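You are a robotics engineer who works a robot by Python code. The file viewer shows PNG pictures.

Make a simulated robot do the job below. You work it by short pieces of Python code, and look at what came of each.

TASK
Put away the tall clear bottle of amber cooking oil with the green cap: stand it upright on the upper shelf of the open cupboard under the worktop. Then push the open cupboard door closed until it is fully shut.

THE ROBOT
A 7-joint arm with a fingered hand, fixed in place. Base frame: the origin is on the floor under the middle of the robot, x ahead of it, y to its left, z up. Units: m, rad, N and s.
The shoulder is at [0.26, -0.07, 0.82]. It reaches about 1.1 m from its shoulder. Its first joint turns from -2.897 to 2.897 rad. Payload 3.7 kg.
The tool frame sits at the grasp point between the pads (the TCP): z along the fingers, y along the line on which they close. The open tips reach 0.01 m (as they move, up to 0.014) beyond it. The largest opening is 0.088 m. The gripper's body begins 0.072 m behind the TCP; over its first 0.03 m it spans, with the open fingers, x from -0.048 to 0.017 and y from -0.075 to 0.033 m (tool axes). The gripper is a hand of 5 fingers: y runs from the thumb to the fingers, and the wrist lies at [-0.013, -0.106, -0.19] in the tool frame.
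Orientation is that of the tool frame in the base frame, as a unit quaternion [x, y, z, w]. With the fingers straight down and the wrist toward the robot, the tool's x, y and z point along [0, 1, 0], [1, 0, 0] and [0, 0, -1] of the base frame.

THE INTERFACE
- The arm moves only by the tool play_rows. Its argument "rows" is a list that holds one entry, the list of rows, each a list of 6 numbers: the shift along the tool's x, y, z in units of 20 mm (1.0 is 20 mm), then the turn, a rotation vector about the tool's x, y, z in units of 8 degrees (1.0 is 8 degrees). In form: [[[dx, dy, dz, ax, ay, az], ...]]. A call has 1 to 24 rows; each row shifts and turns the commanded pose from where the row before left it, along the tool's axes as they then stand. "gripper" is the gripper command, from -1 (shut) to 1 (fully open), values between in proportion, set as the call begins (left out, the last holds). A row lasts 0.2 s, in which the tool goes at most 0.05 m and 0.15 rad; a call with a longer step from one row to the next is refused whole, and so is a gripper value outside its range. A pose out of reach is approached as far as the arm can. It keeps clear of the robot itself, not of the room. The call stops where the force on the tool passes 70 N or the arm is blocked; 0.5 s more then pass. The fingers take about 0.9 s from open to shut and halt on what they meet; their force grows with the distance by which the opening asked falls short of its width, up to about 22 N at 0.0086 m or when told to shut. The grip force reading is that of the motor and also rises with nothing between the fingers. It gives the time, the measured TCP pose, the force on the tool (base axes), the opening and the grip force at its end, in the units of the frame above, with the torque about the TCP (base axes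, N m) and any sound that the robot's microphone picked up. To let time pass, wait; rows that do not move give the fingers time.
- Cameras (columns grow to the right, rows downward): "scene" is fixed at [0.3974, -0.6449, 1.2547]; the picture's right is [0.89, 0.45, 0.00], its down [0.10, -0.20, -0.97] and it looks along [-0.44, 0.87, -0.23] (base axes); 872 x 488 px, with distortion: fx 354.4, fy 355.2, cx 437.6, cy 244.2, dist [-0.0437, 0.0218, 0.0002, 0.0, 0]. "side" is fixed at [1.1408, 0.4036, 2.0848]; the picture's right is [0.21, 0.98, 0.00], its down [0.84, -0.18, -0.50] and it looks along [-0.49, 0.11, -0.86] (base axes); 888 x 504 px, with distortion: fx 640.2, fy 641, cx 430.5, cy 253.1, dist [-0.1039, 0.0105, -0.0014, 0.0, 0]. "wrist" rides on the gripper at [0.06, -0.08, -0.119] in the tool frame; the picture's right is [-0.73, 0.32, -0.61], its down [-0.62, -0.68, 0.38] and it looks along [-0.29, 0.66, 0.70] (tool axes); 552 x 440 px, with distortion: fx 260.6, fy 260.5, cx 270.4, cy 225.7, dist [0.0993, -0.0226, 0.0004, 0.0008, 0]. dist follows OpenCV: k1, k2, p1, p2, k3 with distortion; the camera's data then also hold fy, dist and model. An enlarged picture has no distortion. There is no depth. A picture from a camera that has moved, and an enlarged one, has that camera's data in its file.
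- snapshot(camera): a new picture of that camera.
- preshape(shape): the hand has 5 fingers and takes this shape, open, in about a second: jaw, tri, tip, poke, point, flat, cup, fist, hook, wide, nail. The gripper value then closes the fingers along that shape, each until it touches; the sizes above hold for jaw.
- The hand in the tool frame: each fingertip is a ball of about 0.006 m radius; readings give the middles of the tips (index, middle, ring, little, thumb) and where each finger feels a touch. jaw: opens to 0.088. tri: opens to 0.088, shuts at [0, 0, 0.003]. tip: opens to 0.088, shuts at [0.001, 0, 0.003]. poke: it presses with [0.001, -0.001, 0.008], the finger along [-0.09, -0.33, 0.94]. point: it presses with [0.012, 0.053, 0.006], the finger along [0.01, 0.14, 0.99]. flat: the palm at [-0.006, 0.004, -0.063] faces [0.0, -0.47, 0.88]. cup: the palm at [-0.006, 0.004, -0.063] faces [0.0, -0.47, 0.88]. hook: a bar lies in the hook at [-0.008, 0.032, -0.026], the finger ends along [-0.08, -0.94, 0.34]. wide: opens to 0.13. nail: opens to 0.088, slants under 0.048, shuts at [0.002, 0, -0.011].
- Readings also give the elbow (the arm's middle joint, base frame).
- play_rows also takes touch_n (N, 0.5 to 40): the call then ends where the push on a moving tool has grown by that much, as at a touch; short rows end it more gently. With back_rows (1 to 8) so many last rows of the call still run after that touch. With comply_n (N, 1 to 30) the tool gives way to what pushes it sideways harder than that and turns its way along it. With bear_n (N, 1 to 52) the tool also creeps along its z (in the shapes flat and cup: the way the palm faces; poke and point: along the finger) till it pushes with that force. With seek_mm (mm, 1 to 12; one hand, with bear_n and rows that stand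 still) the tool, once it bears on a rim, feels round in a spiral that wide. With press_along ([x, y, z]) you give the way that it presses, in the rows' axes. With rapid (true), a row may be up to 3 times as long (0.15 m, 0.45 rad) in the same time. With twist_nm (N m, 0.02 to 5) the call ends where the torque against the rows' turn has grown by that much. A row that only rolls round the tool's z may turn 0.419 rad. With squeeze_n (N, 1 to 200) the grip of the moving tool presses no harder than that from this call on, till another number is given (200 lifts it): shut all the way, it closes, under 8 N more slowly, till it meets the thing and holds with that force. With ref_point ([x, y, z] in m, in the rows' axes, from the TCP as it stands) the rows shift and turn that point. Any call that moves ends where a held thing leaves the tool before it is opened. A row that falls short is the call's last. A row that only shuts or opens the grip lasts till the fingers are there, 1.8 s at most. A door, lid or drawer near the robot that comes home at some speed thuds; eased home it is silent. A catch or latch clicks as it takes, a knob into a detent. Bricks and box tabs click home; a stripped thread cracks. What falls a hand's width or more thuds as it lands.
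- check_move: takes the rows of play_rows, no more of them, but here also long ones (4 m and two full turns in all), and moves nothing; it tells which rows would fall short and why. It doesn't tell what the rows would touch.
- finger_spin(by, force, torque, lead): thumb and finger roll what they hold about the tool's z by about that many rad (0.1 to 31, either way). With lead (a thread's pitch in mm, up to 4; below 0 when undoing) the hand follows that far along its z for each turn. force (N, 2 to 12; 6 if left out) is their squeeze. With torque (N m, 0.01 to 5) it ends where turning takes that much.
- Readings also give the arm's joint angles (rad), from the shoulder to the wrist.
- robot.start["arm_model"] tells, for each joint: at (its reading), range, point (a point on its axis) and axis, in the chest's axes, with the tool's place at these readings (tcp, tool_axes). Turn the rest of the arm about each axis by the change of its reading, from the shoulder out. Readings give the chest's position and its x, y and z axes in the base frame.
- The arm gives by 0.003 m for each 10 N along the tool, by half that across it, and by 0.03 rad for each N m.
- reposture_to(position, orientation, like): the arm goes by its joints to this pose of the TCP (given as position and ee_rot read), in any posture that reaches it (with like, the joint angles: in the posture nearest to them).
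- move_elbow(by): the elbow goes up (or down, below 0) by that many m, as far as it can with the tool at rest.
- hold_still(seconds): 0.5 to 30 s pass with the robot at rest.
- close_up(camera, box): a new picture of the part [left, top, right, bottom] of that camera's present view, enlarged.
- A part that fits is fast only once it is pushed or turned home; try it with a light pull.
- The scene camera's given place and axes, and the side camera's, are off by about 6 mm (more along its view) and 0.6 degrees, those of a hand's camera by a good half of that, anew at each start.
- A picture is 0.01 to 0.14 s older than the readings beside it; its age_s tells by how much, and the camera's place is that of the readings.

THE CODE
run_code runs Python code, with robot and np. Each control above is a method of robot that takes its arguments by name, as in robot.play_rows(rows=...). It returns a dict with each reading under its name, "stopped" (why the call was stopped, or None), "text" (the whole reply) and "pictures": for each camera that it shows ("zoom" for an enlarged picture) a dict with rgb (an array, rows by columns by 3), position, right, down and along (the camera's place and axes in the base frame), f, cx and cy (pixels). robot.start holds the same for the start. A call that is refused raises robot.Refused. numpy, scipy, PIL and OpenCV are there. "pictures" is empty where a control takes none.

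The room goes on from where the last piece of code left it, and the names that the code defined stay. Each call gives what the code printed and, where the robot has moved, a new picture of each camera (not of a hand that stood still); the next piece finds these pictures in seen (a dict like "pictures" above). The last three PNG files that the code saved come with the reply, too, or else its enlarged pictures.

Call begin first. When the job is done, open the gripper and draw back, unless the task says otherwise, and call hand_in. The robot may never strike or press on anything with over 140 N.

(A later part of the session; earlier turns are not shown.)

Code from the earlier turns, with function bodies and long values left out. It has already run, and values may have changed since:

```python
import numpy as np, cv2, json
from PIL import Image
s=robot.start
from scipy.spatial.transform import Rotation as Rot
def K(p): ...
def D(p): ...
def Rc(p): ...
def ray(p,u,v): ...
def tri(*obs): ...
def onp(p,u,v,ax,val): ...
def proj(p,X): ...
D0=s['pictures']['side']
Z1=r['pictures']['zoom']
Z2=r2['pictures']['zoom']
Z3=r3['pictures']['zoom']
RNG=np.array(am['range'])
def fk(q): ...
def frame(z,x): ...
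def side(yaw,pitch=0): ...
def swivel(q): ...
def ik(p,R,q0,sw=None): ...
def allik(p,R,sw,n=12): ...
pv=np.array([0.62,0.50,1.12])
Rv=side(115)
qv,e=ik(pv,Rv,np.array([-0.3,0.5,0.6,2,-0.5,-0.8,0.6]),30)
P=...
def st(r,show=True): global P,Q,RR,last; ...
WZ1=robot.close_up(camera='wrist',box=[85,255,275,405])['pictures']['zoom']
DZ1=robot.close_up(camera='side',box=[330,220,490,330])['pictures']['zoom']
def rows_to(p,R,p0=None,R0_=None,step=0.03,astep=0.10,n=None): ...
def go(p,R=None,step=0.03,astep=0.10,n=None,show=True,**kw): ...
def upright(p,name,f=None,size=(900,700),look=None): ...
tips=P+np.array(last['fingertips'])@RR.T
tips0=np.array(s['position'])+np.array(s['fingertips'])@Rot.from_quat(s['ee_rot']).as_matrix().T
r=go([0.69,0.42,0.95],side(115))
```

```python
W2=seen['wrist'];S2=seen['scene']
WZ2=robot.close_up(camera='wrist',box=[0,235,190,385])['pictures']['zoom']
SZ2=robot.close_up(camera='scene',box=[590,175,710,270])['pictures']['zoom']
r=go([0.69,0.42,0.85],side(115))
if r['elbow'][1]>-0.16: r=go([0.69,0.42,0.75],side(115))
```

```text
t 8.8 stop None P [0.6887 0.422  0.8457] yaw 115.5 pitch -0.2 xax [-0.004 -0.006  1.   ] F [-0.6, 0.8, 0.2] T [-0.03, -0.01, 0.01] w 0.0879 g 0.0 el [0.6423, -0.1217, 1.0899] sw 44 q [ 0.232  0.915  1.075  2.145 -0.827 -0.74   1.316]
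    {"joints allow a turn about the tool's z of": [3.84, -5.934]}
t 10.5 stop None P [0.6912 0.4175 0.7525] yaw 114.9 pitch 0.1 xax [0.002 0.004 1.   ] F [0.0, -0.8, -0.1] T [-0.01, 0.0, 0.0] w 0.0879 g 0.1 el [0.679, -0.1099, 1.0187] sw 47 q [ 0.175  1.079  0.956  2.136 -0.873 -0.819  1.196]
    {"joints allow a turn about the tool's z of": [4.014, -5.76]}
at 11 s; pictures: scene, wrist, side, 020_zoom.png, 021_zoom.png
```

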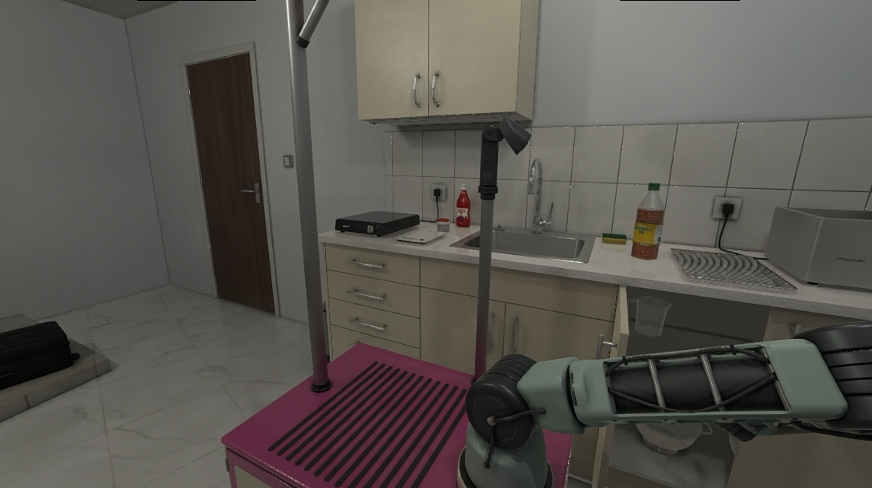

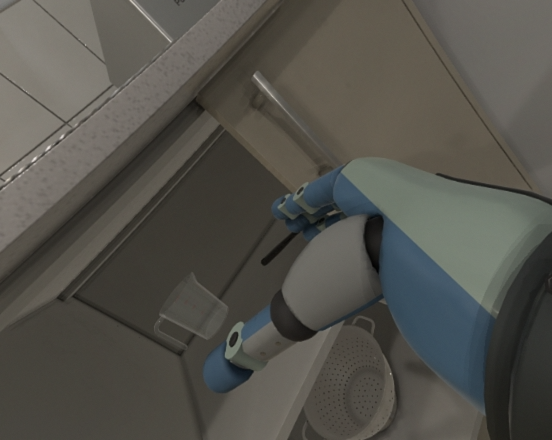

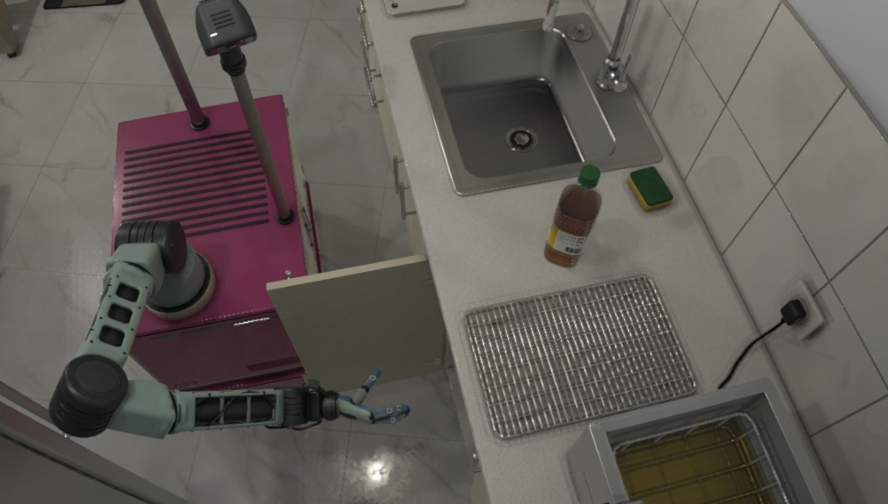

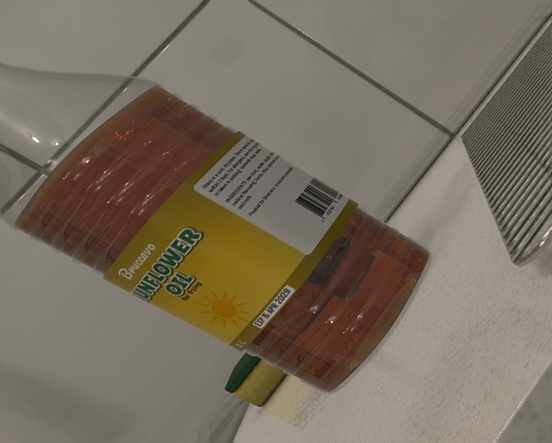

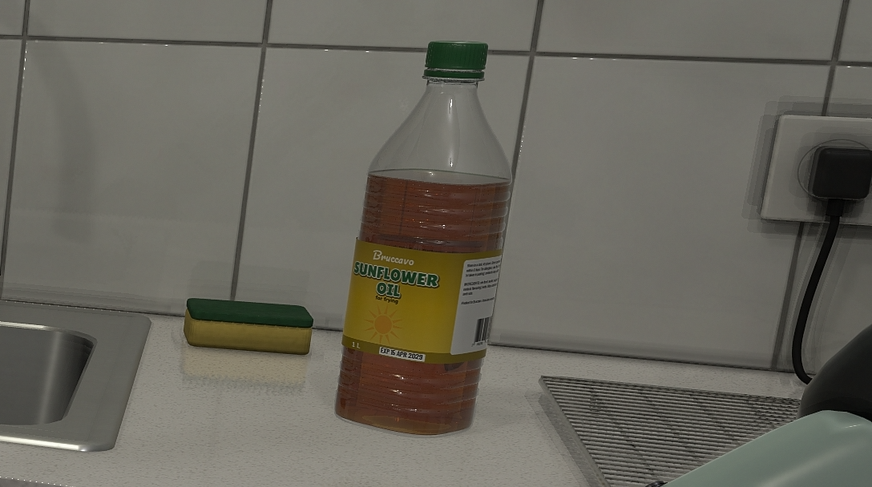

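```python
r=st(robot.hold_still(seconds=0.5))
W3=robot.snapshot(camera='wrist')['pictures']['wrist']
WZ3=robot.close_up(camera='wrist',box=[0,60,476,440])['pictures']['zoom']
def bright(p,g=0.65):
    q=dict(p);q['rgb']=(255*(np.asarray(p['rgb'])/255.)**g).astype(np.uint8);return q
U3=upright(bright(W3),'u3.png',f=420,size=(1000,800),look=[0.72,0.65,0.70])
r=go([0.66,0.44,0.66],side(115));r=st(robot.hold_still(seconds=0.5))
W4=robot.snapshot(camera='wrist')['pictures']['wrist']
U4=upright(bright(W4),'u4.png',f=420,size=(1000,800),look=[0.72,0.65,0.66])
```

```text
t 11.0 stop None P [0.6913 0.4176 0.7525] yaw 114.9 pitch 0.1 xax [0.002 0.004 1.   ] F [0.0, -1.3, 0.3] T [0.0, -0.01, 0.01] w 0.0879 g 0.0 el [0.679, -0.1099, 1.0187] sw 47 q [ 0.175  1.079  0.956  2.136 -0.873 -0.819  1.196]
    {'mean force': [0.19, 0.25, -0.02]}
t 12.3 stop None P [0.6592 0.437  0.6603] yaw 114.8 pitch 0.0 xax [-0.004 -0.001  1.   ] F [-0.6, 0.0, 0.0] T [0.02, 0.0, -0.01] w 0.0879 g 0.1 el [0.7115, -0.0678, 0.9388] sw 49 q [ 0.065  1.25   0.85   2.108 -0.876 -0.939  1.047]
    {"joints allow a turn about the tool's z of": [4.189, -5.585]}
t 12.8 stop None P [0.6592 0.4371 0.6605] yaw 114.8 pitch 0.0 xax [-0.004 -0.001  1.   ] F [-0.9, 0.1, 0.9] T [0.03, -0.01, -0.03] w 0.0879 g 0.0 el [0.7111, -0.0669, 0.9405] sw 49 q [ 0.065  1.248  0.85   2.11  -0.874 -0.937  1.047]
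    {'mean force': [0.04, -0.09, -0.2]}
at 13 s; pictures: scene, wrist, side, u3.png, u4.png
```

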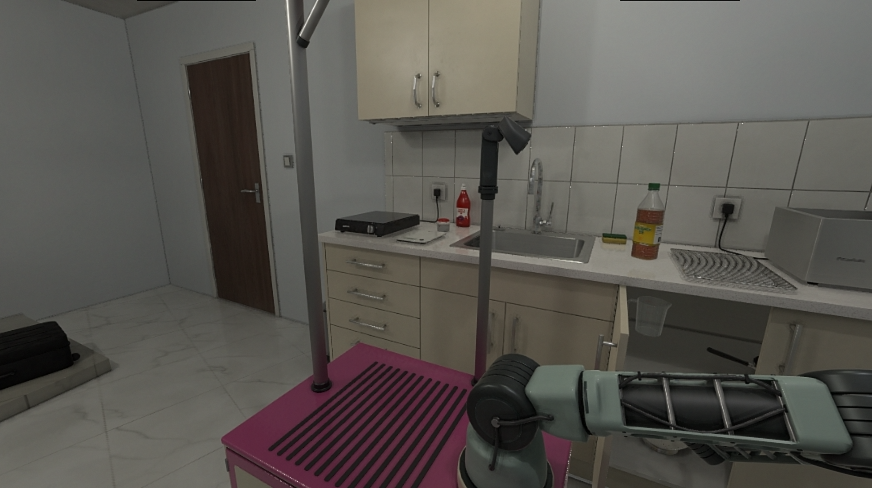

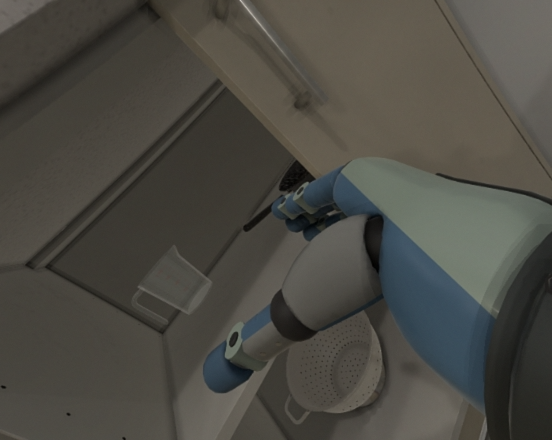

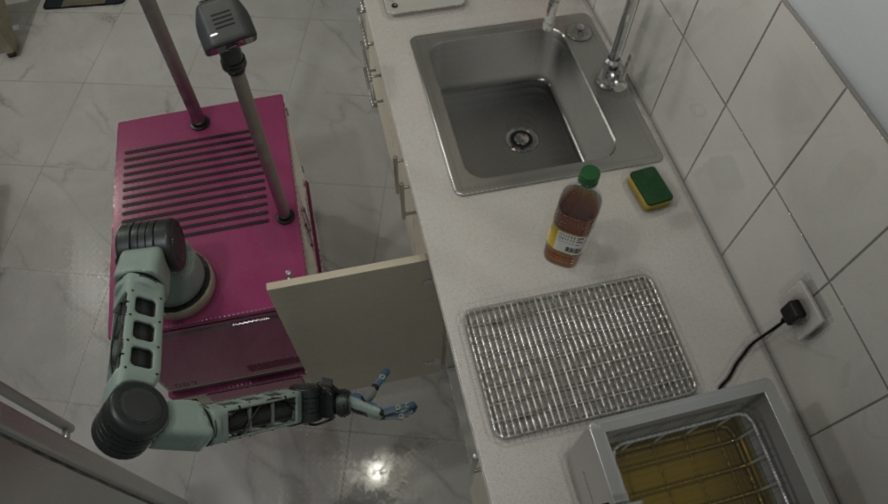

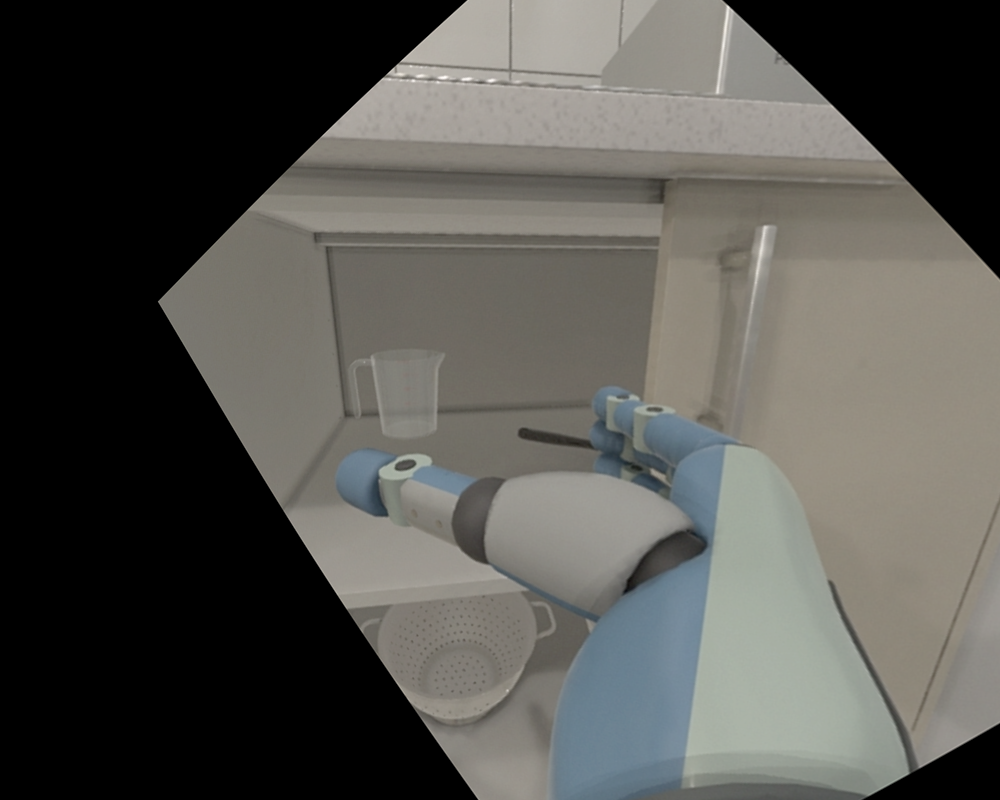

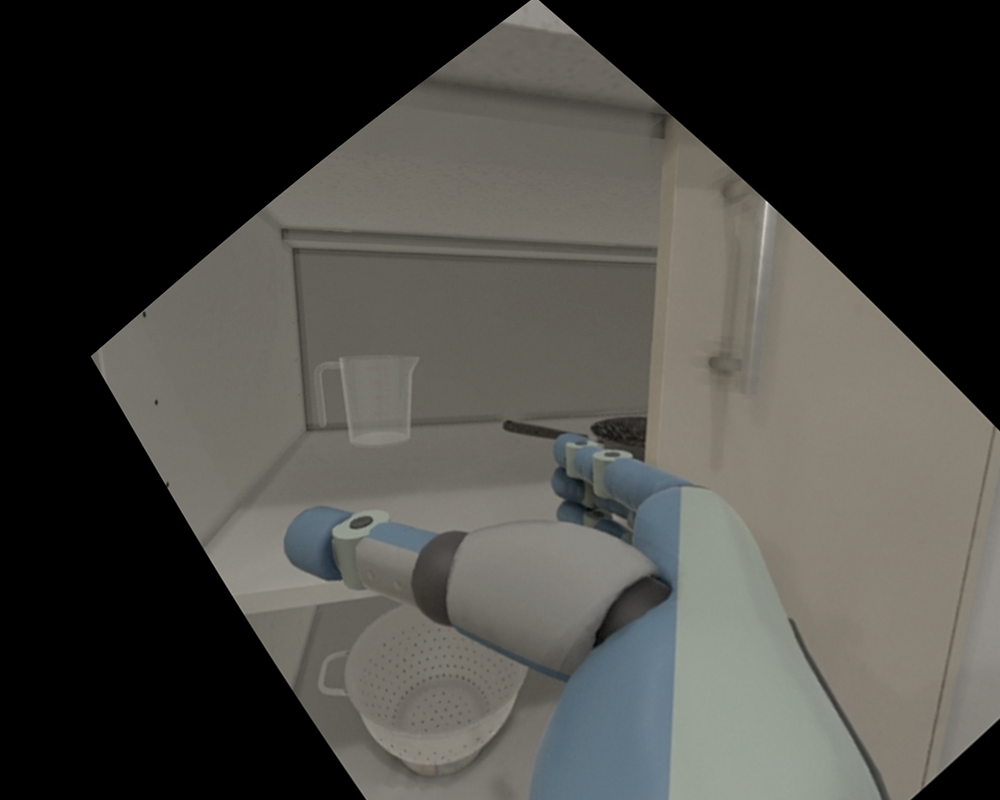

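```python
print('back-left shelf corner',tri((U3,346,416),(U4,307,430)))
print('jug base',tri((U3,410,430),(U4,380,437)),tri((U3,410,430),(U4,380,437),(Z1,407,168)))
print('jug spout',tri((U3,445,354),(U4,419,357)),tri((U3,445,354),(U4,419,357),(Z1,455,110)))
print('pan handle',tri((U3,519,433),(U4,504,425)),tri((U3,519,433),(U4,504,425),(Z1,529,203)))
print('rdoor top front',tri((U3,678,181),(U4,680,122)),tri((U3,678,181),(Z1,668,119)))
print('rail bottom @door',tri((U3,662,203),(U4,664,138)))
for z in (0.53,0.54,0.55):
    print(z,'edge',onp(U3,340,597,2,z),onp(U3,500,581,2,z),onp(U4,235,596,2,z),onp(Z1,355,258,2,z),onp(Z1,610,321,2,z))
for y in (0.565,0.58):
    print('rail',y,onp(U3,500,199,1,y),onp(U3,500,174,1,y),onp(U4,560,125,1,y),onp(U4,560,100,1,y))
for y in (0.525,0.535,0.545): print('worktop edge',y,onp(U3,550,147,1,y),onp(U3,550,93,1,y),onp(U4,540,28,1,y))
print('rdoor edge',onp(U4,662,440,1,0.555),onp(U3,660,380,1,0.555))
# bottle
print('cap top',tri((SZ2,457,43),(WZ1,60,84),(Z3,440,107)))
C=np.array([0.522,0.827])
def span(p,a,b):
    out=[]
    for u,v in (a,b):
        o,d=ray(p,u,v);h=d[:2]/np.linalg.norm(d[:2]);t=(C-o[:2])@h/np.linalg.norm(d[:2]);X=o+t*d
        out.append((round(float(h[0]*(C-o[:2])[1]-h[1]*(C-o[:2])[0]),4),round(float(X[2]),3)))
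    return out, round(float(np.degrees(np.arctan2(h[1],h[0]))))
print(span(SZ2,(356,240),(503,250)),span(SZ2,(343,335),(488,345)),span(SZ2,(336,410),(472,425)),span(SZ2,(367,176),(511,182)))
print(span(WZ1,(249,310),(340,153)),span(WZ1,(163,255),(268,108)))
print(span(WZ2,(104,276),(226,130)),span(WZ2,(238,350),(358,203)),span(WZ2,(328,390),(429,252)))
print(span(Z3,(314,275),(441,315)),span(Z3,(296,345),(420,380)),span(Z3,(335,205),(478,215)))
```

```text
back-left shelf corner (array([0.4614, 1.1379, 0.5323]), [0.0019, 0.0019])
jug base (array([0.6009, 1.0098, 0.5423]), [0.0023, 0.0023]) (array([0.5948, 1.0589, 0.5243]), [0.0041, 0.0064, 0.0076])
jug spout (array([0.6706, 1.052 , 0.673 ]), [0.0013, 0.0013]) (array([0.6674, 1.065 , 0.6695]), [0.0046, 0.0041, 0.0081])
pan handle (array([0.7733, 0.843 , 0.591 ]), [0.0013, 0.0013]) (array([0.7673, 0.8387, 0.5914]), [0.0064, 0.0038, 0.0102])
rdoor top front (array([0.8564, 0.6148, 0.8829]), [0.001, 0.001]) (array([0.8189, 0.5548, 0.8716]), [0.0033, 0.0033])
rail bottom @door (array([0.8397, 0.6073, 0.8662]), [0.0004, 0.0004])
0.53 edge [0.5663 0.6086 0.53  ] [0.7145 0.6095 0.53  ] [0.5121 0.6103 0.53  ] [0.4837 0.6136 0.53  ] [0.8225 0.6078 0.53  ]
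0.54 edge [0.5699 0.5967 0.54  ] [0.7129 0.5977 0.54  ] [0.5186 0.5938 0.54  ] [0.4825 0.5962 0.54  ] [0.8166 0.5906 0.54  ]
0.55 edge [0.5736 0.5849 0.55  ] [0.7112 0.5858 0.55  ] [0.525  0.5773 0.55  ] [0.4813 0.5789 0.55  ] [0.8108 0.5733 0.55  ]
rail 0.565 [0.7084 0.565  0.8594] [0.7084 0.565  0.8737] [0.7381 0.565  0.847 ] [0.7377 0.565  0.861 ]
rail 0.58 [0.7104 0.58   0.8618] [0.7104 0.58   0.8769] [0.7438 0.58   0.854 ] [0.7434 0.58   0.8688]
worktop edge 0.525 [0.7303 0.525  0.8793] [0.7294 0.525  0.9043] [0.7109 0.525  0.8721]
worktop edge 0.535 [0.7327 0.535  0.8819] [0.7318 0.535  0.9079] [0.7142 0.535  0.8786]
worktop edge 0.545 [0.7352 0.545  0.8846] [0.7342 0.545  0.9116] [0.7175 0.545  0.8852]
rdoor edge [0.818  0.555  0.6423] [0.8255 0.555  0.7391]
cap top (array([0.5188, 0.8289, 1.1856]), [0.0041, 0.0025, 0.0044])
([(-0.0531, 1.044), (0.0372, 1.044)], 84) ([(-0.0536, 0.973), (0.0366, 0.976)], 84) ([(-0.0519, 0.916), (0.034, 0.917)], 84) ([(-0.0514, 1.09), (0.036, 1.092)], 84)
([(-0.0465, 1.04), (0.0443, 1.046)], 94) ([(-0.0443, 1.095), (0.0429, 1.095)], 94)
([(-0.0474, 1.049), (0.0402, 1.054)], 101) ([(-0.0487, 0.972), (0.0437, 0.97)], 100) ([(-0.0457, 0.918), (0.0411, 0.917)], 101)
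([(-0.0363, 1.001), (0.043, 1.003)], 142) ([(-0.0344, 0.919), (0.0462, 0.928)], 142) ([(-0.0364, 1.075), (0.041, 1.107)], 142)
at 13 s; pictures: none, as the robot has not moved
```

```python
r=go([0.66,0.45,1.08],side(115),step=0.04)
r=go([0.66,0.60,1.07],side(135))
r=st(robot.preshape(shape='wide'));print(r['fingertips'])
r=st(robot.hold_still(seconds=0.5))
def topview(p,z,c,half,name=None,res=800,grid=0.02,g=0.7):
    xs=c[0]+np.linspace(-half,half,res);ys=c[1]-np.linspace(-half,half,res)
    X,Y=np.meshgrid(xs,ys);pts=np.stack([X.ravel(),Y.ravel(),np.full(X.size,z)],1)
    cc=(pts-p['position'])@Rc(p);x=cc[:,0]/cc[:,2];y=cc[:,1]/cc[:,2];d=D(p);r2=x*x+y*y;k=1+d[0]*r2+d[1]*r2*r2
    u=(x*k+2*d[2]*x*y+d[3]*(r2+2*x*x))*p['f']+p['cx'];v=(y*k+d[2]*(r2+2*y*y)+2*d[3]*x*y)*p.get('fy',p['f'])+p['cy']
    im=cv2.remap(bright(p,g)['rgb'],u.reshape(res,res).astype('f4'),v.reshape(res,res).astype('f4'),cv2.INTER_CUBIC).copy()
    px=lambda a,b:(int(round((a-c[0]+half)/(2*half)*res)),int(round((c[1]+half-b)/(2*half)*res)))
    for a in np.arange(np.ceil((c[0]-half)/grid)*grid,c[0]+half,grid):
        cv2.putText(im,'%.2f'%a,(px(a,0)[0]-15,12),0,0.4,(255,255,0),1)
        for b in np.arange(np.ceil((c[1]-half)/grid)*grid,c[1]+half,grid):
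            cv2.circle(im,px(a,b),1,(255,255,0),-1);cv2.putText(im,'%.2f'%b,(0,px(a,b)[1]+4),0,0.4,(255,255,0),1)
    if name: Image.fromarray(im).save(name)
    return im,px
topview(Z3,1.092,C,0.08,'tv.png')
u,v=proj(D0,P)[0];DZ=robot.close_up(camera='side',box=[int(u-100),int(v-55),int(u+60),int(v+55)])['pictures']['zoom']
im,px=topview(DZ,P[2],P[:2]-0.04*RR[:2,2],0.13)
for t in P+np.array(last['fingertips'])@RR.T: cv2.circle(im,px(*t[:2]),4,(255,0,0),-1)
cv2.circle(im,px(*P[:2]),5,(0,255,0),-1);Image.fromarray(im).save('hand.png')
```

```text
t 15.4 stop None P [0.6595 0.453  1.0797] yaw 114.8 pitch 0.2 xax [-0.003  0.003  1.   ] F [0.1, -0.1, -0.4] T [0.0, 0.0, 0.02] w 0.0879 g 0.0 el [0.5382, -0.1471, 1.1947] sw 42 q [ 0.421  0.648  1.504  1.997 -0.684 -0.372  1.55 ]
    {"joints allow a turn about the tool's z of": [3.316, -6.283]}
t 17.3 stop None P [0.6606 0.597  1.0702] yaw 135.4 pitch -0.3 xax [ 0.006 -0.001  1.   ] F [0.7, 0.2, -0.1] T [0.0, 0.02, -0.01] w 0.0879 g 0.0 el [0.713, -0.0089, 0.9394] sw 92 q [-0.042  1.332  1.834  1.541 -1.061  0.272  1.314]
    {"joints allow a turn about the tool's z of": [2.269, -2.618]}
t 18.2 stop None P [0.6607 0.5967 1.0705] yaw 135.4 pitch -0.3 xax [ 0.006 -0.001  1.   ] F [0.1, -0.2, 0.0] T [-0.02, 0.0, 0.03] w 0.1279 g 0.1 el [0.713, -0.0089, 0.9394] sw 92 q [-0.042  1.332  1.836  1.541 -1.061  0.272  1.312]
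[[0.0051, 0.0691, -0.0106], [-0.0094, 0.0685, -0.0101], [-0.023, 0.0688, -0.0126], [-0.0377, 0.0628, -0.0286], [-0.0002, -0.0698, -0.0118]]
t 18.7 stop None P [0.6607 0.5967 1.0705] yaw 135.4 pitch -0.3 xax [ 0.006 -0.001  1.   ] F [-0.7, 0.0, 0.2] T [-0.05, 0.0, -0.01] w 0.1299 g 0.0 el [0.713, -0.0089, 0.9394] sw 92 q [-0.042  1.332  1.836  1.541 -1.061  0.272  1.314]
    {'mean force': [0.3, 0.42, -0.21]}
at 19 s; pictures: scene, wrist, side, tv.png, hand.png
```

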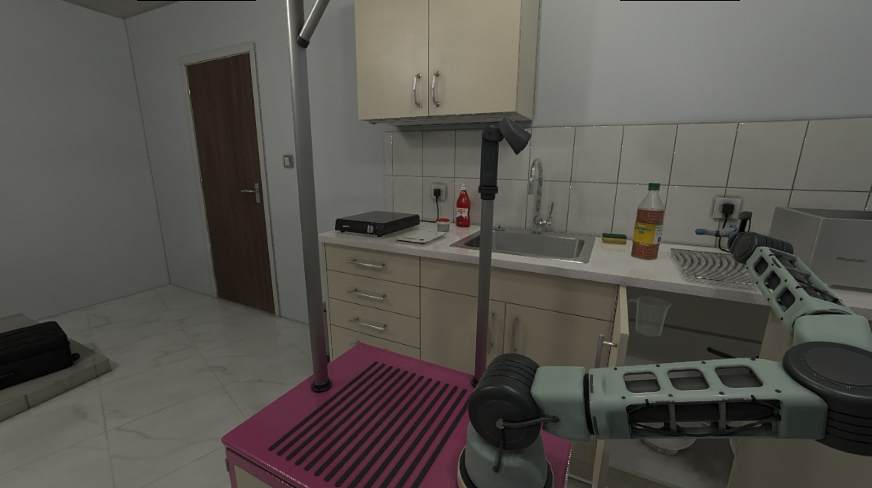

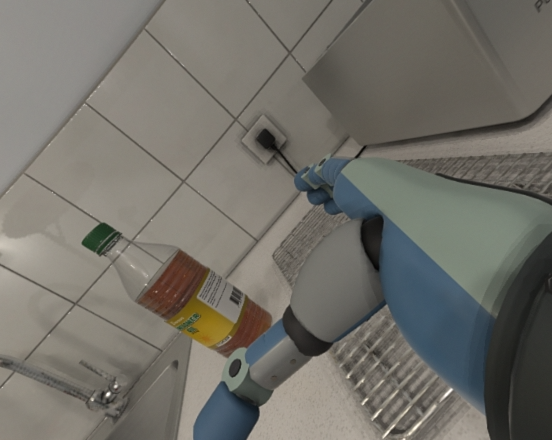

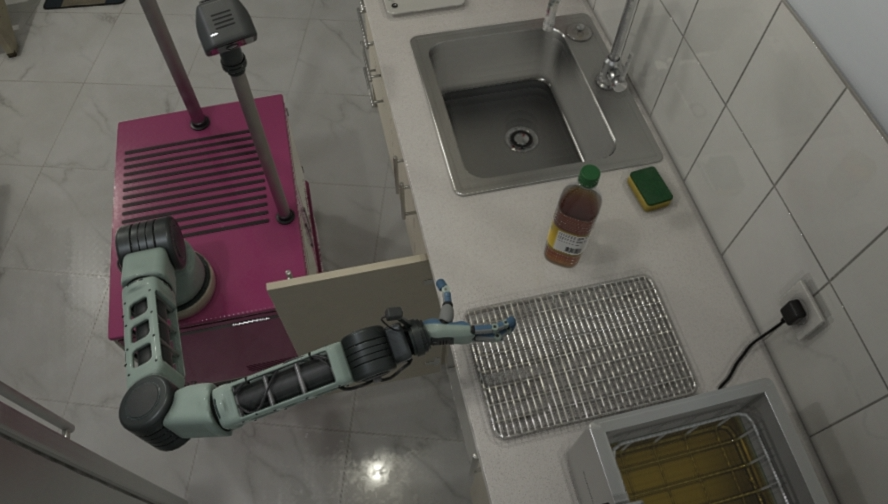

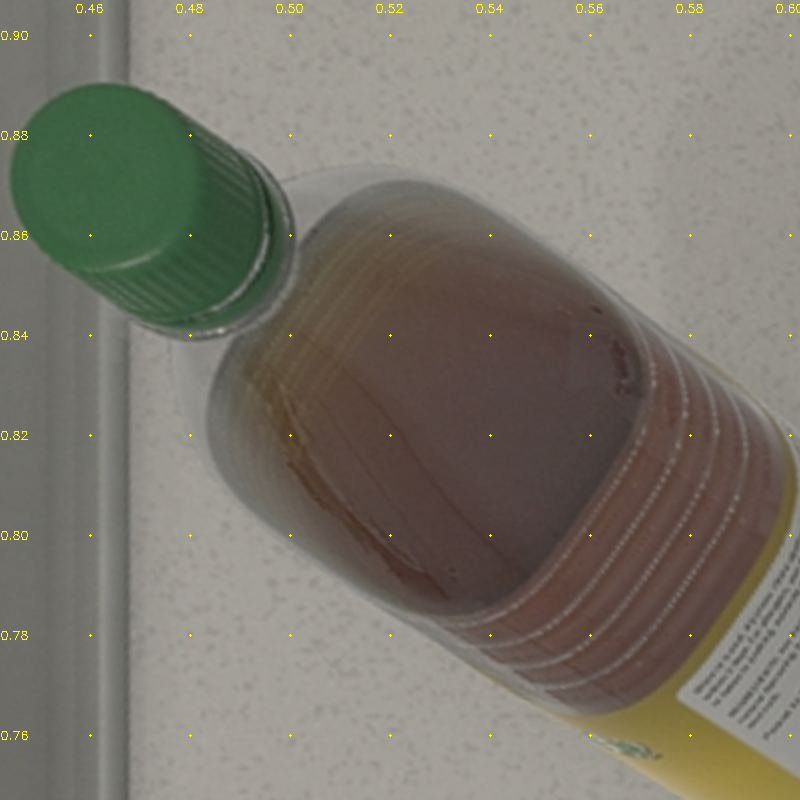

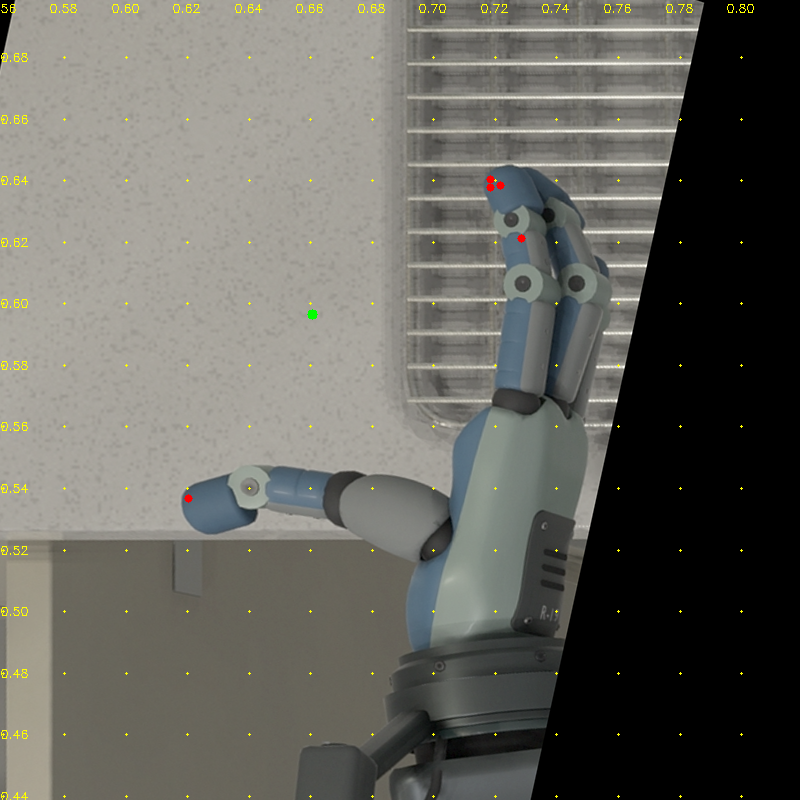

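```python
W5=seen['wrist']
def bottle_outline(c,ang,a=0.039,n=3.6):
    t=np.linspace(0,2*np.pi,80);xy=a*np.stack([np.sign(np.cos(t))*np.abs(np.cos(t))**(2/n),np.sign(np.sin(t))*np.abs(np.sin(t))**(2/n)],1)
    A=np.radians(ang);return c+xy@np.array([[np.cos(A),np.sin(A)],[-np.sin(A),np.cos(A)]])
OFF=np.array([0.004,-0.002])
for gcmd,nm in ((0.45,'h1.png'),(0.2,'h2.png')):
    r=st(robot.play_rows(rows=[[[0]*6]*3],gripper=gcmd));print(r['fingertips'])
    u,v=proj(D0,P)[0];DZ=robot.close_up(camera='side',box=[int(u-90),int(v-55),int(u+70),int(v+55)])['pictures']['zoom']
    im,px=topview(DZ,P[2],P[:2]-0.02*RR[:2,2],0.09)
    for t in P+np.array(last['fingertips'])@RR.T: cv2.circle(im,px(*(t[:2]+OFF)),4,(255,0,0),-1)
    cv2.circle(im,px(*(P[:2]+OFF)),5,(0,255,0),-1)
    cv2.polylines(im,[np.array([px(*p_) for p_ in bottle_outline(P[:2]+OFF+0.008*RR[:2,2],135)])],True,(0,255,0),1)
    cv2.polylines(im,[np.array([px(*p_) for p_ in bottle_outline(P[:2]+OFF-0.003*RR[:2,2],90)])],True,(255,0,255),1)
    Image.fromarray(im).save(nm)
r=st(robot.play_rows(rows=[[[0]*6]*3],gripper=1))
for sw in (20,35,50,70,90):
  for p_ in ([0.521,0.829,1.06],[0.60,0.765,1.06],[0.66,0.6,1.07]):
    q,e=ik(np.array(p_),side(140),Q,sw);print(sw,p_,q.round(2),round(e,4),fk(q)[2][3].round(2))
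```

```text
t 20.2 stop None P [0.6607 0.5967 1.0705] yaw 135.4 pitch -0.3 xax [ 0.006 -0.001  1.   ] F [-0.3, 0.7, -0.2] T [0.04, 0.0, 0.0] w 0.0946 g 0.1 el [0.713, -0.0089, 0.9394] sw 92 q [-0.042  1.332  1.836  1.541 -1.061  0.272  1.312]
    {'mean force': [0.17, -0.01, 0.0], "joints allow a turn about the tool's z of": [2.269, -2.618]}
[[0.0047, 0.0522, 0.0009], [-0.0093, 0.054, 0.0023], [-0.0226, 0.0535, -0.0009], [-0.0359, 0.0509, -0.0185], [0.0001, -0.0532, -0.0002]]
t 21.6 stop None P [0.6607 0.5967 1.0705] yaw 135.4 pitch -0.3 xax [ 0.006 -0.001  1.   ] F [0.1, 1.2, -0.4] T [0.04, 0.03, 0.03] w 0.0758 g 0.1 el [0.713, -0.0089, 0.9394] sw 92 q [-0.042  1.332  1.836  1.541 -1.061  0.272  1.312]
    {'mean force': [-0.05, -0.09, -0.06], "joints allow a turn about the tool's z of": [2.269, -2.618]}
[[0.0046, 0.0456, 0.0027], [-0.0092, 0.0446, 0.0028], [-0.0241, 0.0451, 0.0001], [-0.0355, 0.0454, -0.0142], [-0.0005, -0.0462, 0.002]]
t 23.0 stop None P [0.6607 0.5967 1.0705] yaw 135.4 pitch -0.3 xax [ 0.006 -0.001  1.   ] F [-0.2, 0.0, 0.8] T [0.02, 0.0, -0.02] w 0.1298 g 0.1 el [0.713, -0.0089, 0.9394] sw 92 q [-0.042  1.332  1.836  1.541 -1.061  0.272  1.312]
    {'mean force': [0.12, -0.08, 0.02], "joints allow a turn about the tool's z of": [2.269, -2.618]}
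20 [0.521, 0.829, 1.06] [-0.9   0.84  0.46  1.04 -1.51 -0.54  2.68] 0.0 [0.48 0.23 1.1 ]
20 [0.6, 0.765, 1.06] [-0.74  0.8   0.48  1.12 -1.55 -0.66  2.69] 0.0 [0.51 0.19 1.12]
20 [0.66, 0.6, 1.07] [-0.38  0.61  0.6   1.47  1.6   0.84 -0.55] 0.0 [0.52 0.06 1.18]
35 [0.521, 0.829, 1.06] [-0.77  0.91  0.78  1.04 -1.75 -0.41  2.69] 0.0 [0.52 0.22 1.08]
35 [0.6, 0.765, 1.06] [-0.6   0.88  0.8   1.12 -1.79 -0.51  2.72] 0.0 [0.55 0.17 1.1 ]
35 [0.66, 0.6, 1.07] [-0.19  0.73  0.95  1.47  1.41  0.65 -0.54] 0.0 [0.57 0.03 1.15]
50 [0.521, 0.829, 1.06] [-0.68  1.01  1.06  1.04 -2.11 -0.28  2.84] 0.0 [0.55 0.21 1.05]
50 [0.6, 0.765, 1.06] [-0.51  0.98  1.09  1.12  1.01  0.38 -0.29] 0.0 [0.59 0.16 1.06]
50 [0.66, 0.6, 1.07] [-0.09  0.87  1.23  1.47  1.13  0.48 -0.43] 0.0 [0.62 0.   1.11]
70 [0.521, 0.829, 1.06] [-0.62  1.16  1.4   1.04  0.05  0.18  0.4 ] 0.0 [0.59 0.21 1.  ]
70 [0.6, 0.765, 1.06] [-0.44  1.15  1.42  1.12  0.24  0.26  0.21] 0.0 [0.63 0.15 1.01]
70 [0.66, 0.6, 1.07] [-0.04  1.09  1.53  1.47  0.45  0.29  0.03] 0.0 [ 0.67 -0.01  1.03]
90 [0.521, 0.829, 1.06] [-0.62  1.32  1.71  1.04 -0.99  0.27  1.15] 0.0 [0.6  0.22 0.94]
90 [0.6, 0.765, 1.06] [-0.44  1.32  1.72  1.12 -0.71  0.31  0.9 ] 0.0 [0.65 0.16 0.94]
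90 [0.66, 0.6, 1.07] [-0.06  1.31  1.79  1.47 -0.6   0.31  0.87] 0.0 [ 0.7  -0.    0.95]
at 23 s; pictures: scene, wrist, side, h1.png, h2.png
```

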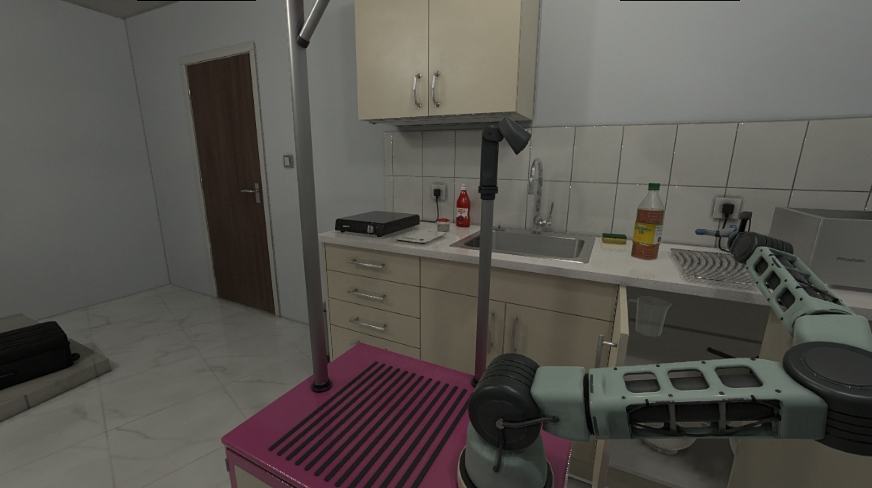

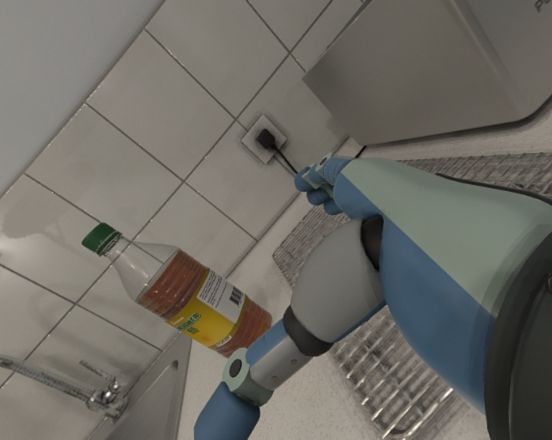

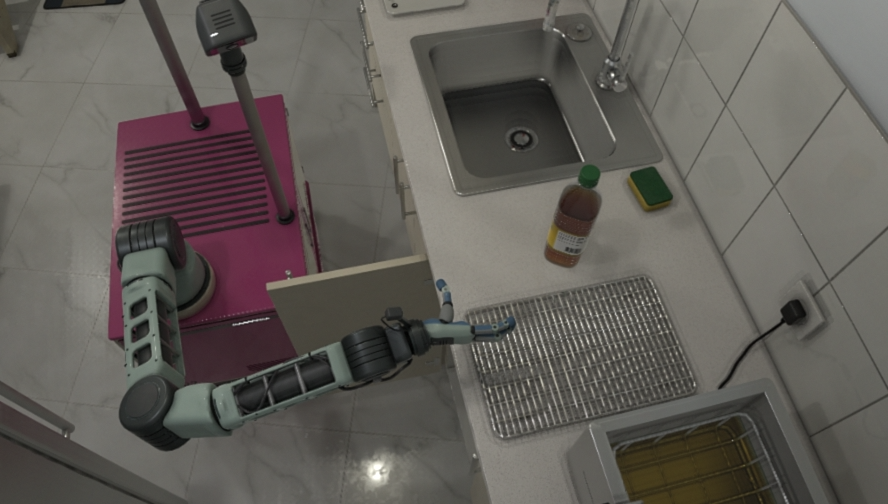

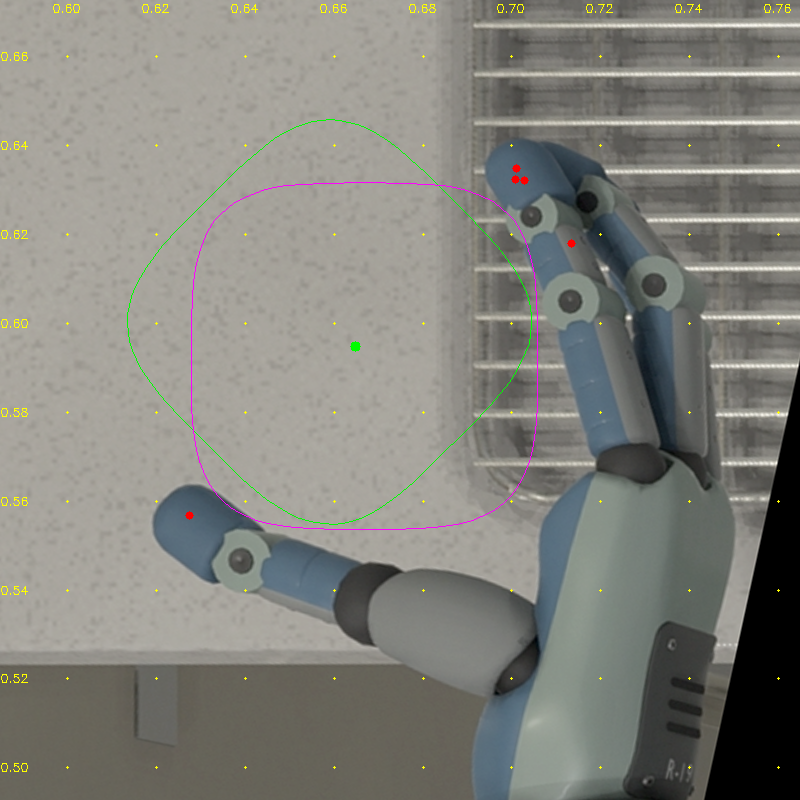

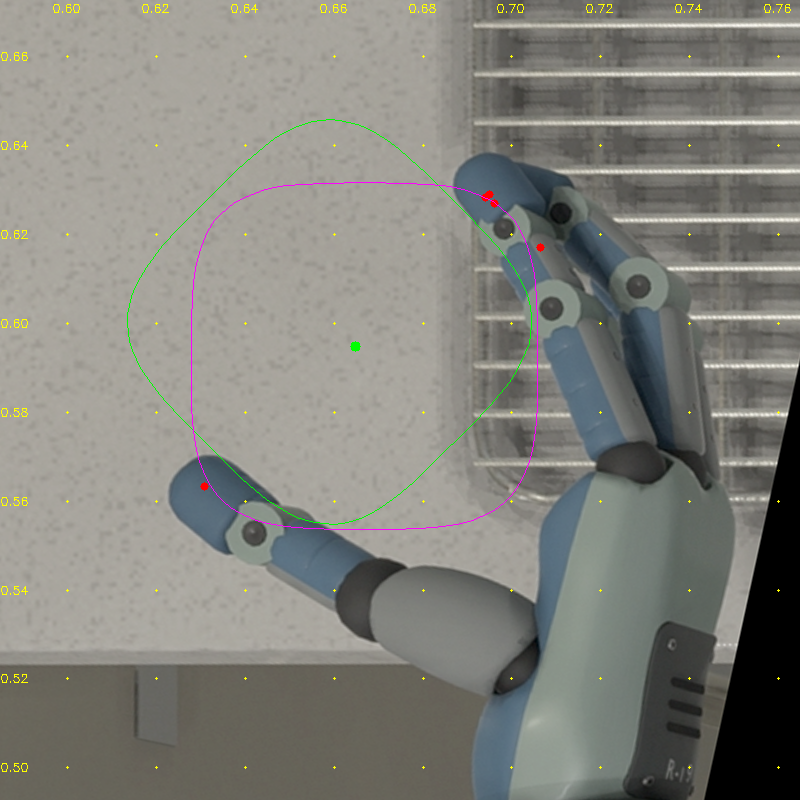

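```python
def jac(q):
    p,R,Pp,A=fk(q);return np.vstack([np.cross(A,p-Pp).T,A.T]),p,R
def sim(q,pt,Rt,n=40):
    q=np.array(q,float);p0,Ra,_,_=fk(q);rv=Rot.from_matrix(Ra.T@Rt).as_rotvec();out=[]
    for i in range(1,n+1):
        pp=p0+(np.array(pt)-p0)*i/n;Rr=Ra@Rot.from_rotvec(rv*i/n).as_matrix()
        for _ in range(3):
            J,p,R=jac(q);e=np.r_[pp-p,Rot.from_matrix(Rr@R.T).as_rotvec()];q=q+np.linalg.pinv(J)@e
        out.append(q.copy())
    return out
tests=[([0.298,0.478,1.421,1.934,-0.632,-0.391,1.681],[0.69,0.4238,1.081],115,[0.49,0.691,1.522,1.977,-0.881,-0.342,1.703]),
([0.49,0.691,1.522,1.977,-0.881,-0.342,1.703],[0.691,0.4175,0.7525],115,[0.175,1.079,0.956,2.136,-0.873,-0.819,1.196]),
([0.421,0.648,1.504,1.997,-0.684,-0.372,1.55],[0.6606,0.597,1.07],135.4,[-0.042,1.332,1.834,1.541,-1.061,0.272,1.314])]
for q0,pt,y,qa in tests:
    q=sim(q0,pt,side(y))[-1];print(q.round(2),round(swivel(q)),np.round(qa,2),round(swivel(np.array(qa))))
def boxd(X,lo,hi): return np.linalg.norm(np.maximum(0,np.maximum(lo-X,X-hi)),axis=-1)
BOX={'door':(np.array([0.44,0.19,0.1]),np.array([0.462,0.57,0.876])),'top':(np.array([-1,0.525,0.875]),np.array([1.3,1.2,0.915])),'fridge':(np.array([0.66,-0.9,0]),np.array([1.3,-0.255,1.8])),'rdoor':(np.array([0.82,0.55,0.1]),np.array([1.3,0.575,0.876]))}
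def armpts(q):
    p,R,Pp,A=fk(q);t=np.linspace(0,1,12)[:,None]
    up=Pp[1]+A[2]*0.40*t;fo=Pp[5]-A[4]*0.35*t
    return [(up,0.055),(Pp[3][None],0.085),(fo,0.05),(Pp[5][None],0.065),(Pp[5]+A[6]*0.11*t,0.05)]
def clear(q,boxes=None):
    return {k:round(float(min(boxd(X,*b).min()-r_ for X,r_ in armpts(q))),3) for k,b in (boxes or BOX).items()}
for yaw in (140,50):
  for sw in (0,20,35,50,70,90):
    q,e=ik(np.array([0.521,0.829,1.055]),side(yaw),np.array([-0.9,0.8,0.5,1.1,-1.0 if yaw>90 else 0.5,-0.6,2.0 if yaw>90 else 0.8]),sw);print(yaw,sw,q.round(2),round(e,4),fk(q)[2][3].round(2),clear(q))
```

```text
[ 0.48  0.7   1.52  1.97 -0.88 -0.34  1.7 ] 46 [ 0.49  0.69  1.52  1.98 -0.88 -0.34  1.7 ] 45
[ 0.17  1.08  0.95  2.13 -0.89 -0.82  1.2 ] 47 [ 0.18  1.08  0.96  2.14 -0.87 -0.82  1.2 ] 47
[-0.04  1.34  1.83  1.54 -1.05  0.27  1.29] 92 [-0.04  1.33  1.83  1.54 -1.06  0.27  1.31] 92
140 0 [-1.12  0.8   0.    1.04 -1.25 -0.72  2.72] 0.0 [0.42 0.26 1.11] {'door': 0.129, 'top': 0.062, 'fridge': 0.386, 'rdoor': 0.217}
140 20 [-0.9   0.84  0.46  1.04 -1.5  -0.54  2.66] 0.0 [0.48 0.23 1.1 ] {'door': 0.117, 'top': 0.062, 'fridge': 0.374, 'rdoor': 0.217}
140 35 [-0.77  0.91  0.78  1.04 -1.73 -0.41  2.67] 0.0 [0.52 0.22 1.08] {'door': 0.104, 'top': 0.062, 'fridge': 0.357, 'rdoor': 0.217}
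140 50 [-0.68  1.01  1.06  1.04 -2.08 -0.28  2.81] 0.0 [0.55 0.21 1.05] {'door': 0.09, 'top': 0.062, 'fridge': 0.34, 'rdoor': 0.217}
140 70 [-0.61  1.13  1.33  1.08 -2.51 -0.15  3.  ] 0.0135 [0.59 0.21 1.01] {'door': 0.074, 'top': 0.053, 'fridge': 0.326, 'rdoor': 0.214}
140 90 [-0.61  1.33  1.71  1.04 -0.99  0.26  1.15] 0.0 [0.6  0.22 0.94] {'door': 0.044, 'top': 0.05, 'fridge': 0.327, 'rdoor': 0.202}
50 0 [-1.5   0.97  0.    0.72  1.53 -1.28  0.13] 0.0 [0.29 0.34 1.05] {'door': 0.139, 'top': 0.062, 'fridge': 0.386, 'rdoor': 0.424}
50 20 [-1.36  0.99  0.41  0.72  1.21 -1.4   0.1 ] 0.0 [0.33 0.34 1.04] {'door': 0.113, 'top': 0.062, 'fridge': 0.386, 'rdoor': 0.424}
50 35 [-1.28  1.04  0.7   0.72  0.98 -1.49  0.05] 0.0 [0.36 0.34 1.03] {'door': 0.088, 'top': 0.062, 'fridge': 0.386, 'rdoor': 0.424}
50 50 [-1.21  1.1   0.98  0.72  0.74 -1.56 -0.01] 0.0 [0.38 0.34 1.01] {'door': 0.063, 'top': 0.062, 'fridge': 0.386, 'rdoor': 0.422}
50 70 [-1.16  1.21  1.33  0.72  0.41 -1.63 -0.12] 0.0 [0.4  0.35 0.98] {'door': 0.024, 'top': 0.048, 'fridge': 0.386, 'rdoor': 0.391}
50 90 [-1.15  1.32  1.66  0.72  0.07 -1.67 -0.25] 0.0 [0.41 0.36 0.94] {'door': -0.014, 'top': 0.016, 'fridge': 0.386, 'rdoor': 0.37}
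at 23 s; pictures: none, as the robot has not moved
```

```python
def simplan(q,wps,boxes=None):
    for pt,R in wps:
        tr=sim(q,pt,R,20);q=tr[-1];cl=[clear(x,boxes) for x in tr]
        lim=min(np.minimum(x-RNG[:,0],RNG[:,1]-x).min() for x in tr)
        print(np.round(pt,3),q.round(2),'sw',round(swivel(q)),'el',fk(q)[2][3].round(2),{k:min(c[k] for c in cl) for k in cl[0]},'lim %.2f'%lim,'minq6 %.2f'%min(abs(x[5]) for x in tr))
    return q
C=np.array([0.521,0.829])
def plan(yaw,zg=1.055):
    R=side(yaw);g=np.r_[C,zg]-0.008*R[:,2]
    return [(g-0.10*R[:,2],R),(g,R),(g+[0,0,0.05],R),([0.64,0.62,1.105],side(115)),([0.65,0.45,1.105],side(112)),([0.65,0.45,0.70],side(112)),([0.64,0.72,0.70],side(112))]
print('from now');simplan(Q,plan(140))
for sw,q0 in ((75,Q),(30,np.array([-0.2,0.7,0.9,1.5,-1.5,-0.6,2.3]))):
    q,e=ik(P,RR,q0,sw);print('start',q.round(2),e);simplan(q,plan(140))
```

```text
from now
[0.604 0.76  1.055] [-0.45  1.42  1.88  1.14 -1.06  0.39  1.1 ] sw 101 el [0.66 0.17 0.9 ] {'door': 0.091, 'top': 0.06, 'fridge': 0.154, 'rdoor': 0.151} lim 0.64 minq6 0.27
[0.527 0.824 1.055] [-0.6   1.36  1.77  1.05 -1.1   0.29  1.21] sw 94 el [0.61 0.22 0.93] {'door': 0.045, 'top': 0.047, 'fridge': 0.288, 'rdoor': 0.154} lim 0.64 minq6 0.29
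[0.527 0.824 1.105] [-0.64  1.31  1.81  0.97 -1.07  0.37  1.19] sw 96 el [0.59 0.23 0.95] {'door': 0.037, 'top': 0.049, 'fridge': 0.325, 'rdoor': 0.197} lim 0.70 minq6 0.30
[0.64  0.62  1.105] [-0.24  0.53  0.94  1.66 -0.62 -0.39  1.73] sw 27 el [0.5  0.02 1.21] {'door': 0.052, 'top': 0.093, 'fridge': 0.238, 'rdoor': 0.226} lim 0.77 minq6 0.01
[0.65  0.45  1.105] [ 0.31  0.28  1.18  2.   -0.86 -0.6   2.05] sw 17 el [ 0.41 -0.08  1.26] {'door': 0.205, 'top': 0.129, 'fridge': 0.207, 'rdoor': 0.231} lim 0.56 minq6 0.40
[0.65 0.45 0.7 ] [-0.12  1.03  0.68  2.16 -0.73 -1.12  1.2 ] sw 34 el [0.67 0.01 1.03] {'door': 0.096, 'top': 0.134, 'fridge': 0.15, 'rdoor': 0.219} lim 0.36 minq6 0.62
[0.64 0.72 0.7 ] [-0.55  1.21  0.74  1.55 -0.47 -0.84  1.16] sw 40 el [0.63 0.19 0.96] {'door': 0.075, 'top': 0.1, 'fridge': 0.186, 'rdoor': 0.126} lim 0.43 minq6 0.84
start [-0.01  1.14  1.62  1.54  0.08  0.16  0.36] 1.0862647275834735e-06
[0.604 0.76  1.055] [-0.42  1.19  1.48  1.14  0.05  0.25  0.35] sw 74 el [0.64 0.15 0.99] {'door': 0.109, 'top': 0.062, 'fridge': 0.144, 'rdoor': 0.151} lim 0.87 minq6 0.16
[0.527 0.824 1.055] [-0.6   1.17  1.41  1.05  0.05  0.18  0.38] sw 71 el [0.59 0.21 1.  ] {'door': 0.07, 'top': 0.062, 'fridge': 0.281, 'rdoor': 0.154} lim 0.87 minq6 0.18
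[0.527 0.824 1.105] [-0.64  1.09  1.35  0.97  0.07  0.24  0.45] sw 66 el [0.57 0.21 1.03] {'door': 0.07, 'top': 0.065, 'fridge': 0.324, 'rdoor': 0.213} lim 0.90 minq6 0.18
[0.64  0.62  1.105] [-0.05  0.84  1.45  1.66  0.18 -0.29  0.56] sw 54 el [ 0.61 -0.01  1.13] {'door': 0.087, 'top': 0.112, 'fridge': 0.165, 'rdoor': 0.23} lim 0.90 minq6 0.01
[0.65  0.45  1.105] [ 0.44  0.84  1.73  2.    0.15 -0.31  0.6 ] sw 58 el [ 0.59 -0.18  1.14] {'door': 0.205, 'top': 0.129, 'fridge': 0.02, 'rdoor': 0.231} lim 0.56 minq6 0.29
[0.65 0.45 0.7 ] [ 0.27  1.61  1.27  2.16 -0.52 -0.64  0.39] sw 82 el [ 0.72 -0.16  0.79] {'door': 0.096, 'top': 0.134, 'fridge': -0.002, 'rdoor': 0.219} lim 0.36 minq6 0.34
[0.64 0.72 0.7 ] [-0.3   1.63  1.35  1.55 -0.4  -0.6   0.41] sw 83 el [0.69 0.11 0.78] {'door': 0.086, 'top': 0.124, 'fridge': 0.027, 'rdoor': 0.126} lim 0.43 minq6 0.60
start [-0.21  0.66  0.88  1.54 -1.55 -0.64  2.49] 2.077068440837556e-08
[0.604 0.76  1.055] [-0.6   0.86  0.77  1.14 -1.75 -0.54  2.69] sw 34 el [0.55 0.17 1.1 ] {'door': 0.132, 'top': 0.062, 'fridge': 0.222, 'rdoor': 0.151} lim 0.31 minq6 0.54
[0.527 0.824 1.055] [-0.75  0.91  0.78  1.05 -1.73 -0.41  2.67] sw 35 el [0.52 0.22 1.08] {'door': 0.106, 'top': 0.062, 'fridge': 0.325, 'rdoor': 0.154} lim 0.31 minq6 0.41
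[0.527 0.824 1.105] [-0.81  0.86  0.68  0.97 -1.84 -0.45  2.89] sw 30 el [0.5  0.22 1.1 ] {'door': 0.107, 'top': 0.065, 'fridge': 0.354, 'rdoor': 0.213} lim 0.12 minq6 0.42
[0.64  0.62  1.105] [-0.39  0.45  0.71  1.66 -0.73 -0.46  1.94] sw 18 el [0.46 0.04 1.23] {'door': 0.123, 'top': 0.112, 'fridge': 0.273, 'rdoor': 0.23} lim 0.18 minq6 0.29
[0.65  0.45  1.105] [-0.05  0.17  0.72  2.   -0.91 -0.72  2.21] sw 7 el [ 0.37 -0.04  1.28] {'door': 0.205, 'top': 0.129, 'fridge': 0.26, 'rdoor': 0.231} lim 0.56 minq6 0.47
[0.65 0.45 0.7 ] [-0.28  0.94  0.49  2.16 -0.71 -1.24  1.34] sw 23 el [0.64 0.06 1.06] {'door': 0.096, 'top': 0.134, 'fridge': 0.208, 'rdoor': 0.219} lim 0.36 minq6 0.74
[0.64 0.72 0.7 ] [-0.65  1.14  0.56  1.55 -0.45 -0.9   1.32] sw 30 el [0.59 0.21 0.98] {'door': 0.064, 'top': 0.087, 'fridge': 0.238, 'rdoor': 0.126} lim 0.43 minq6 0.90
at 23 s; pictures: none, as the robot has not moved
```

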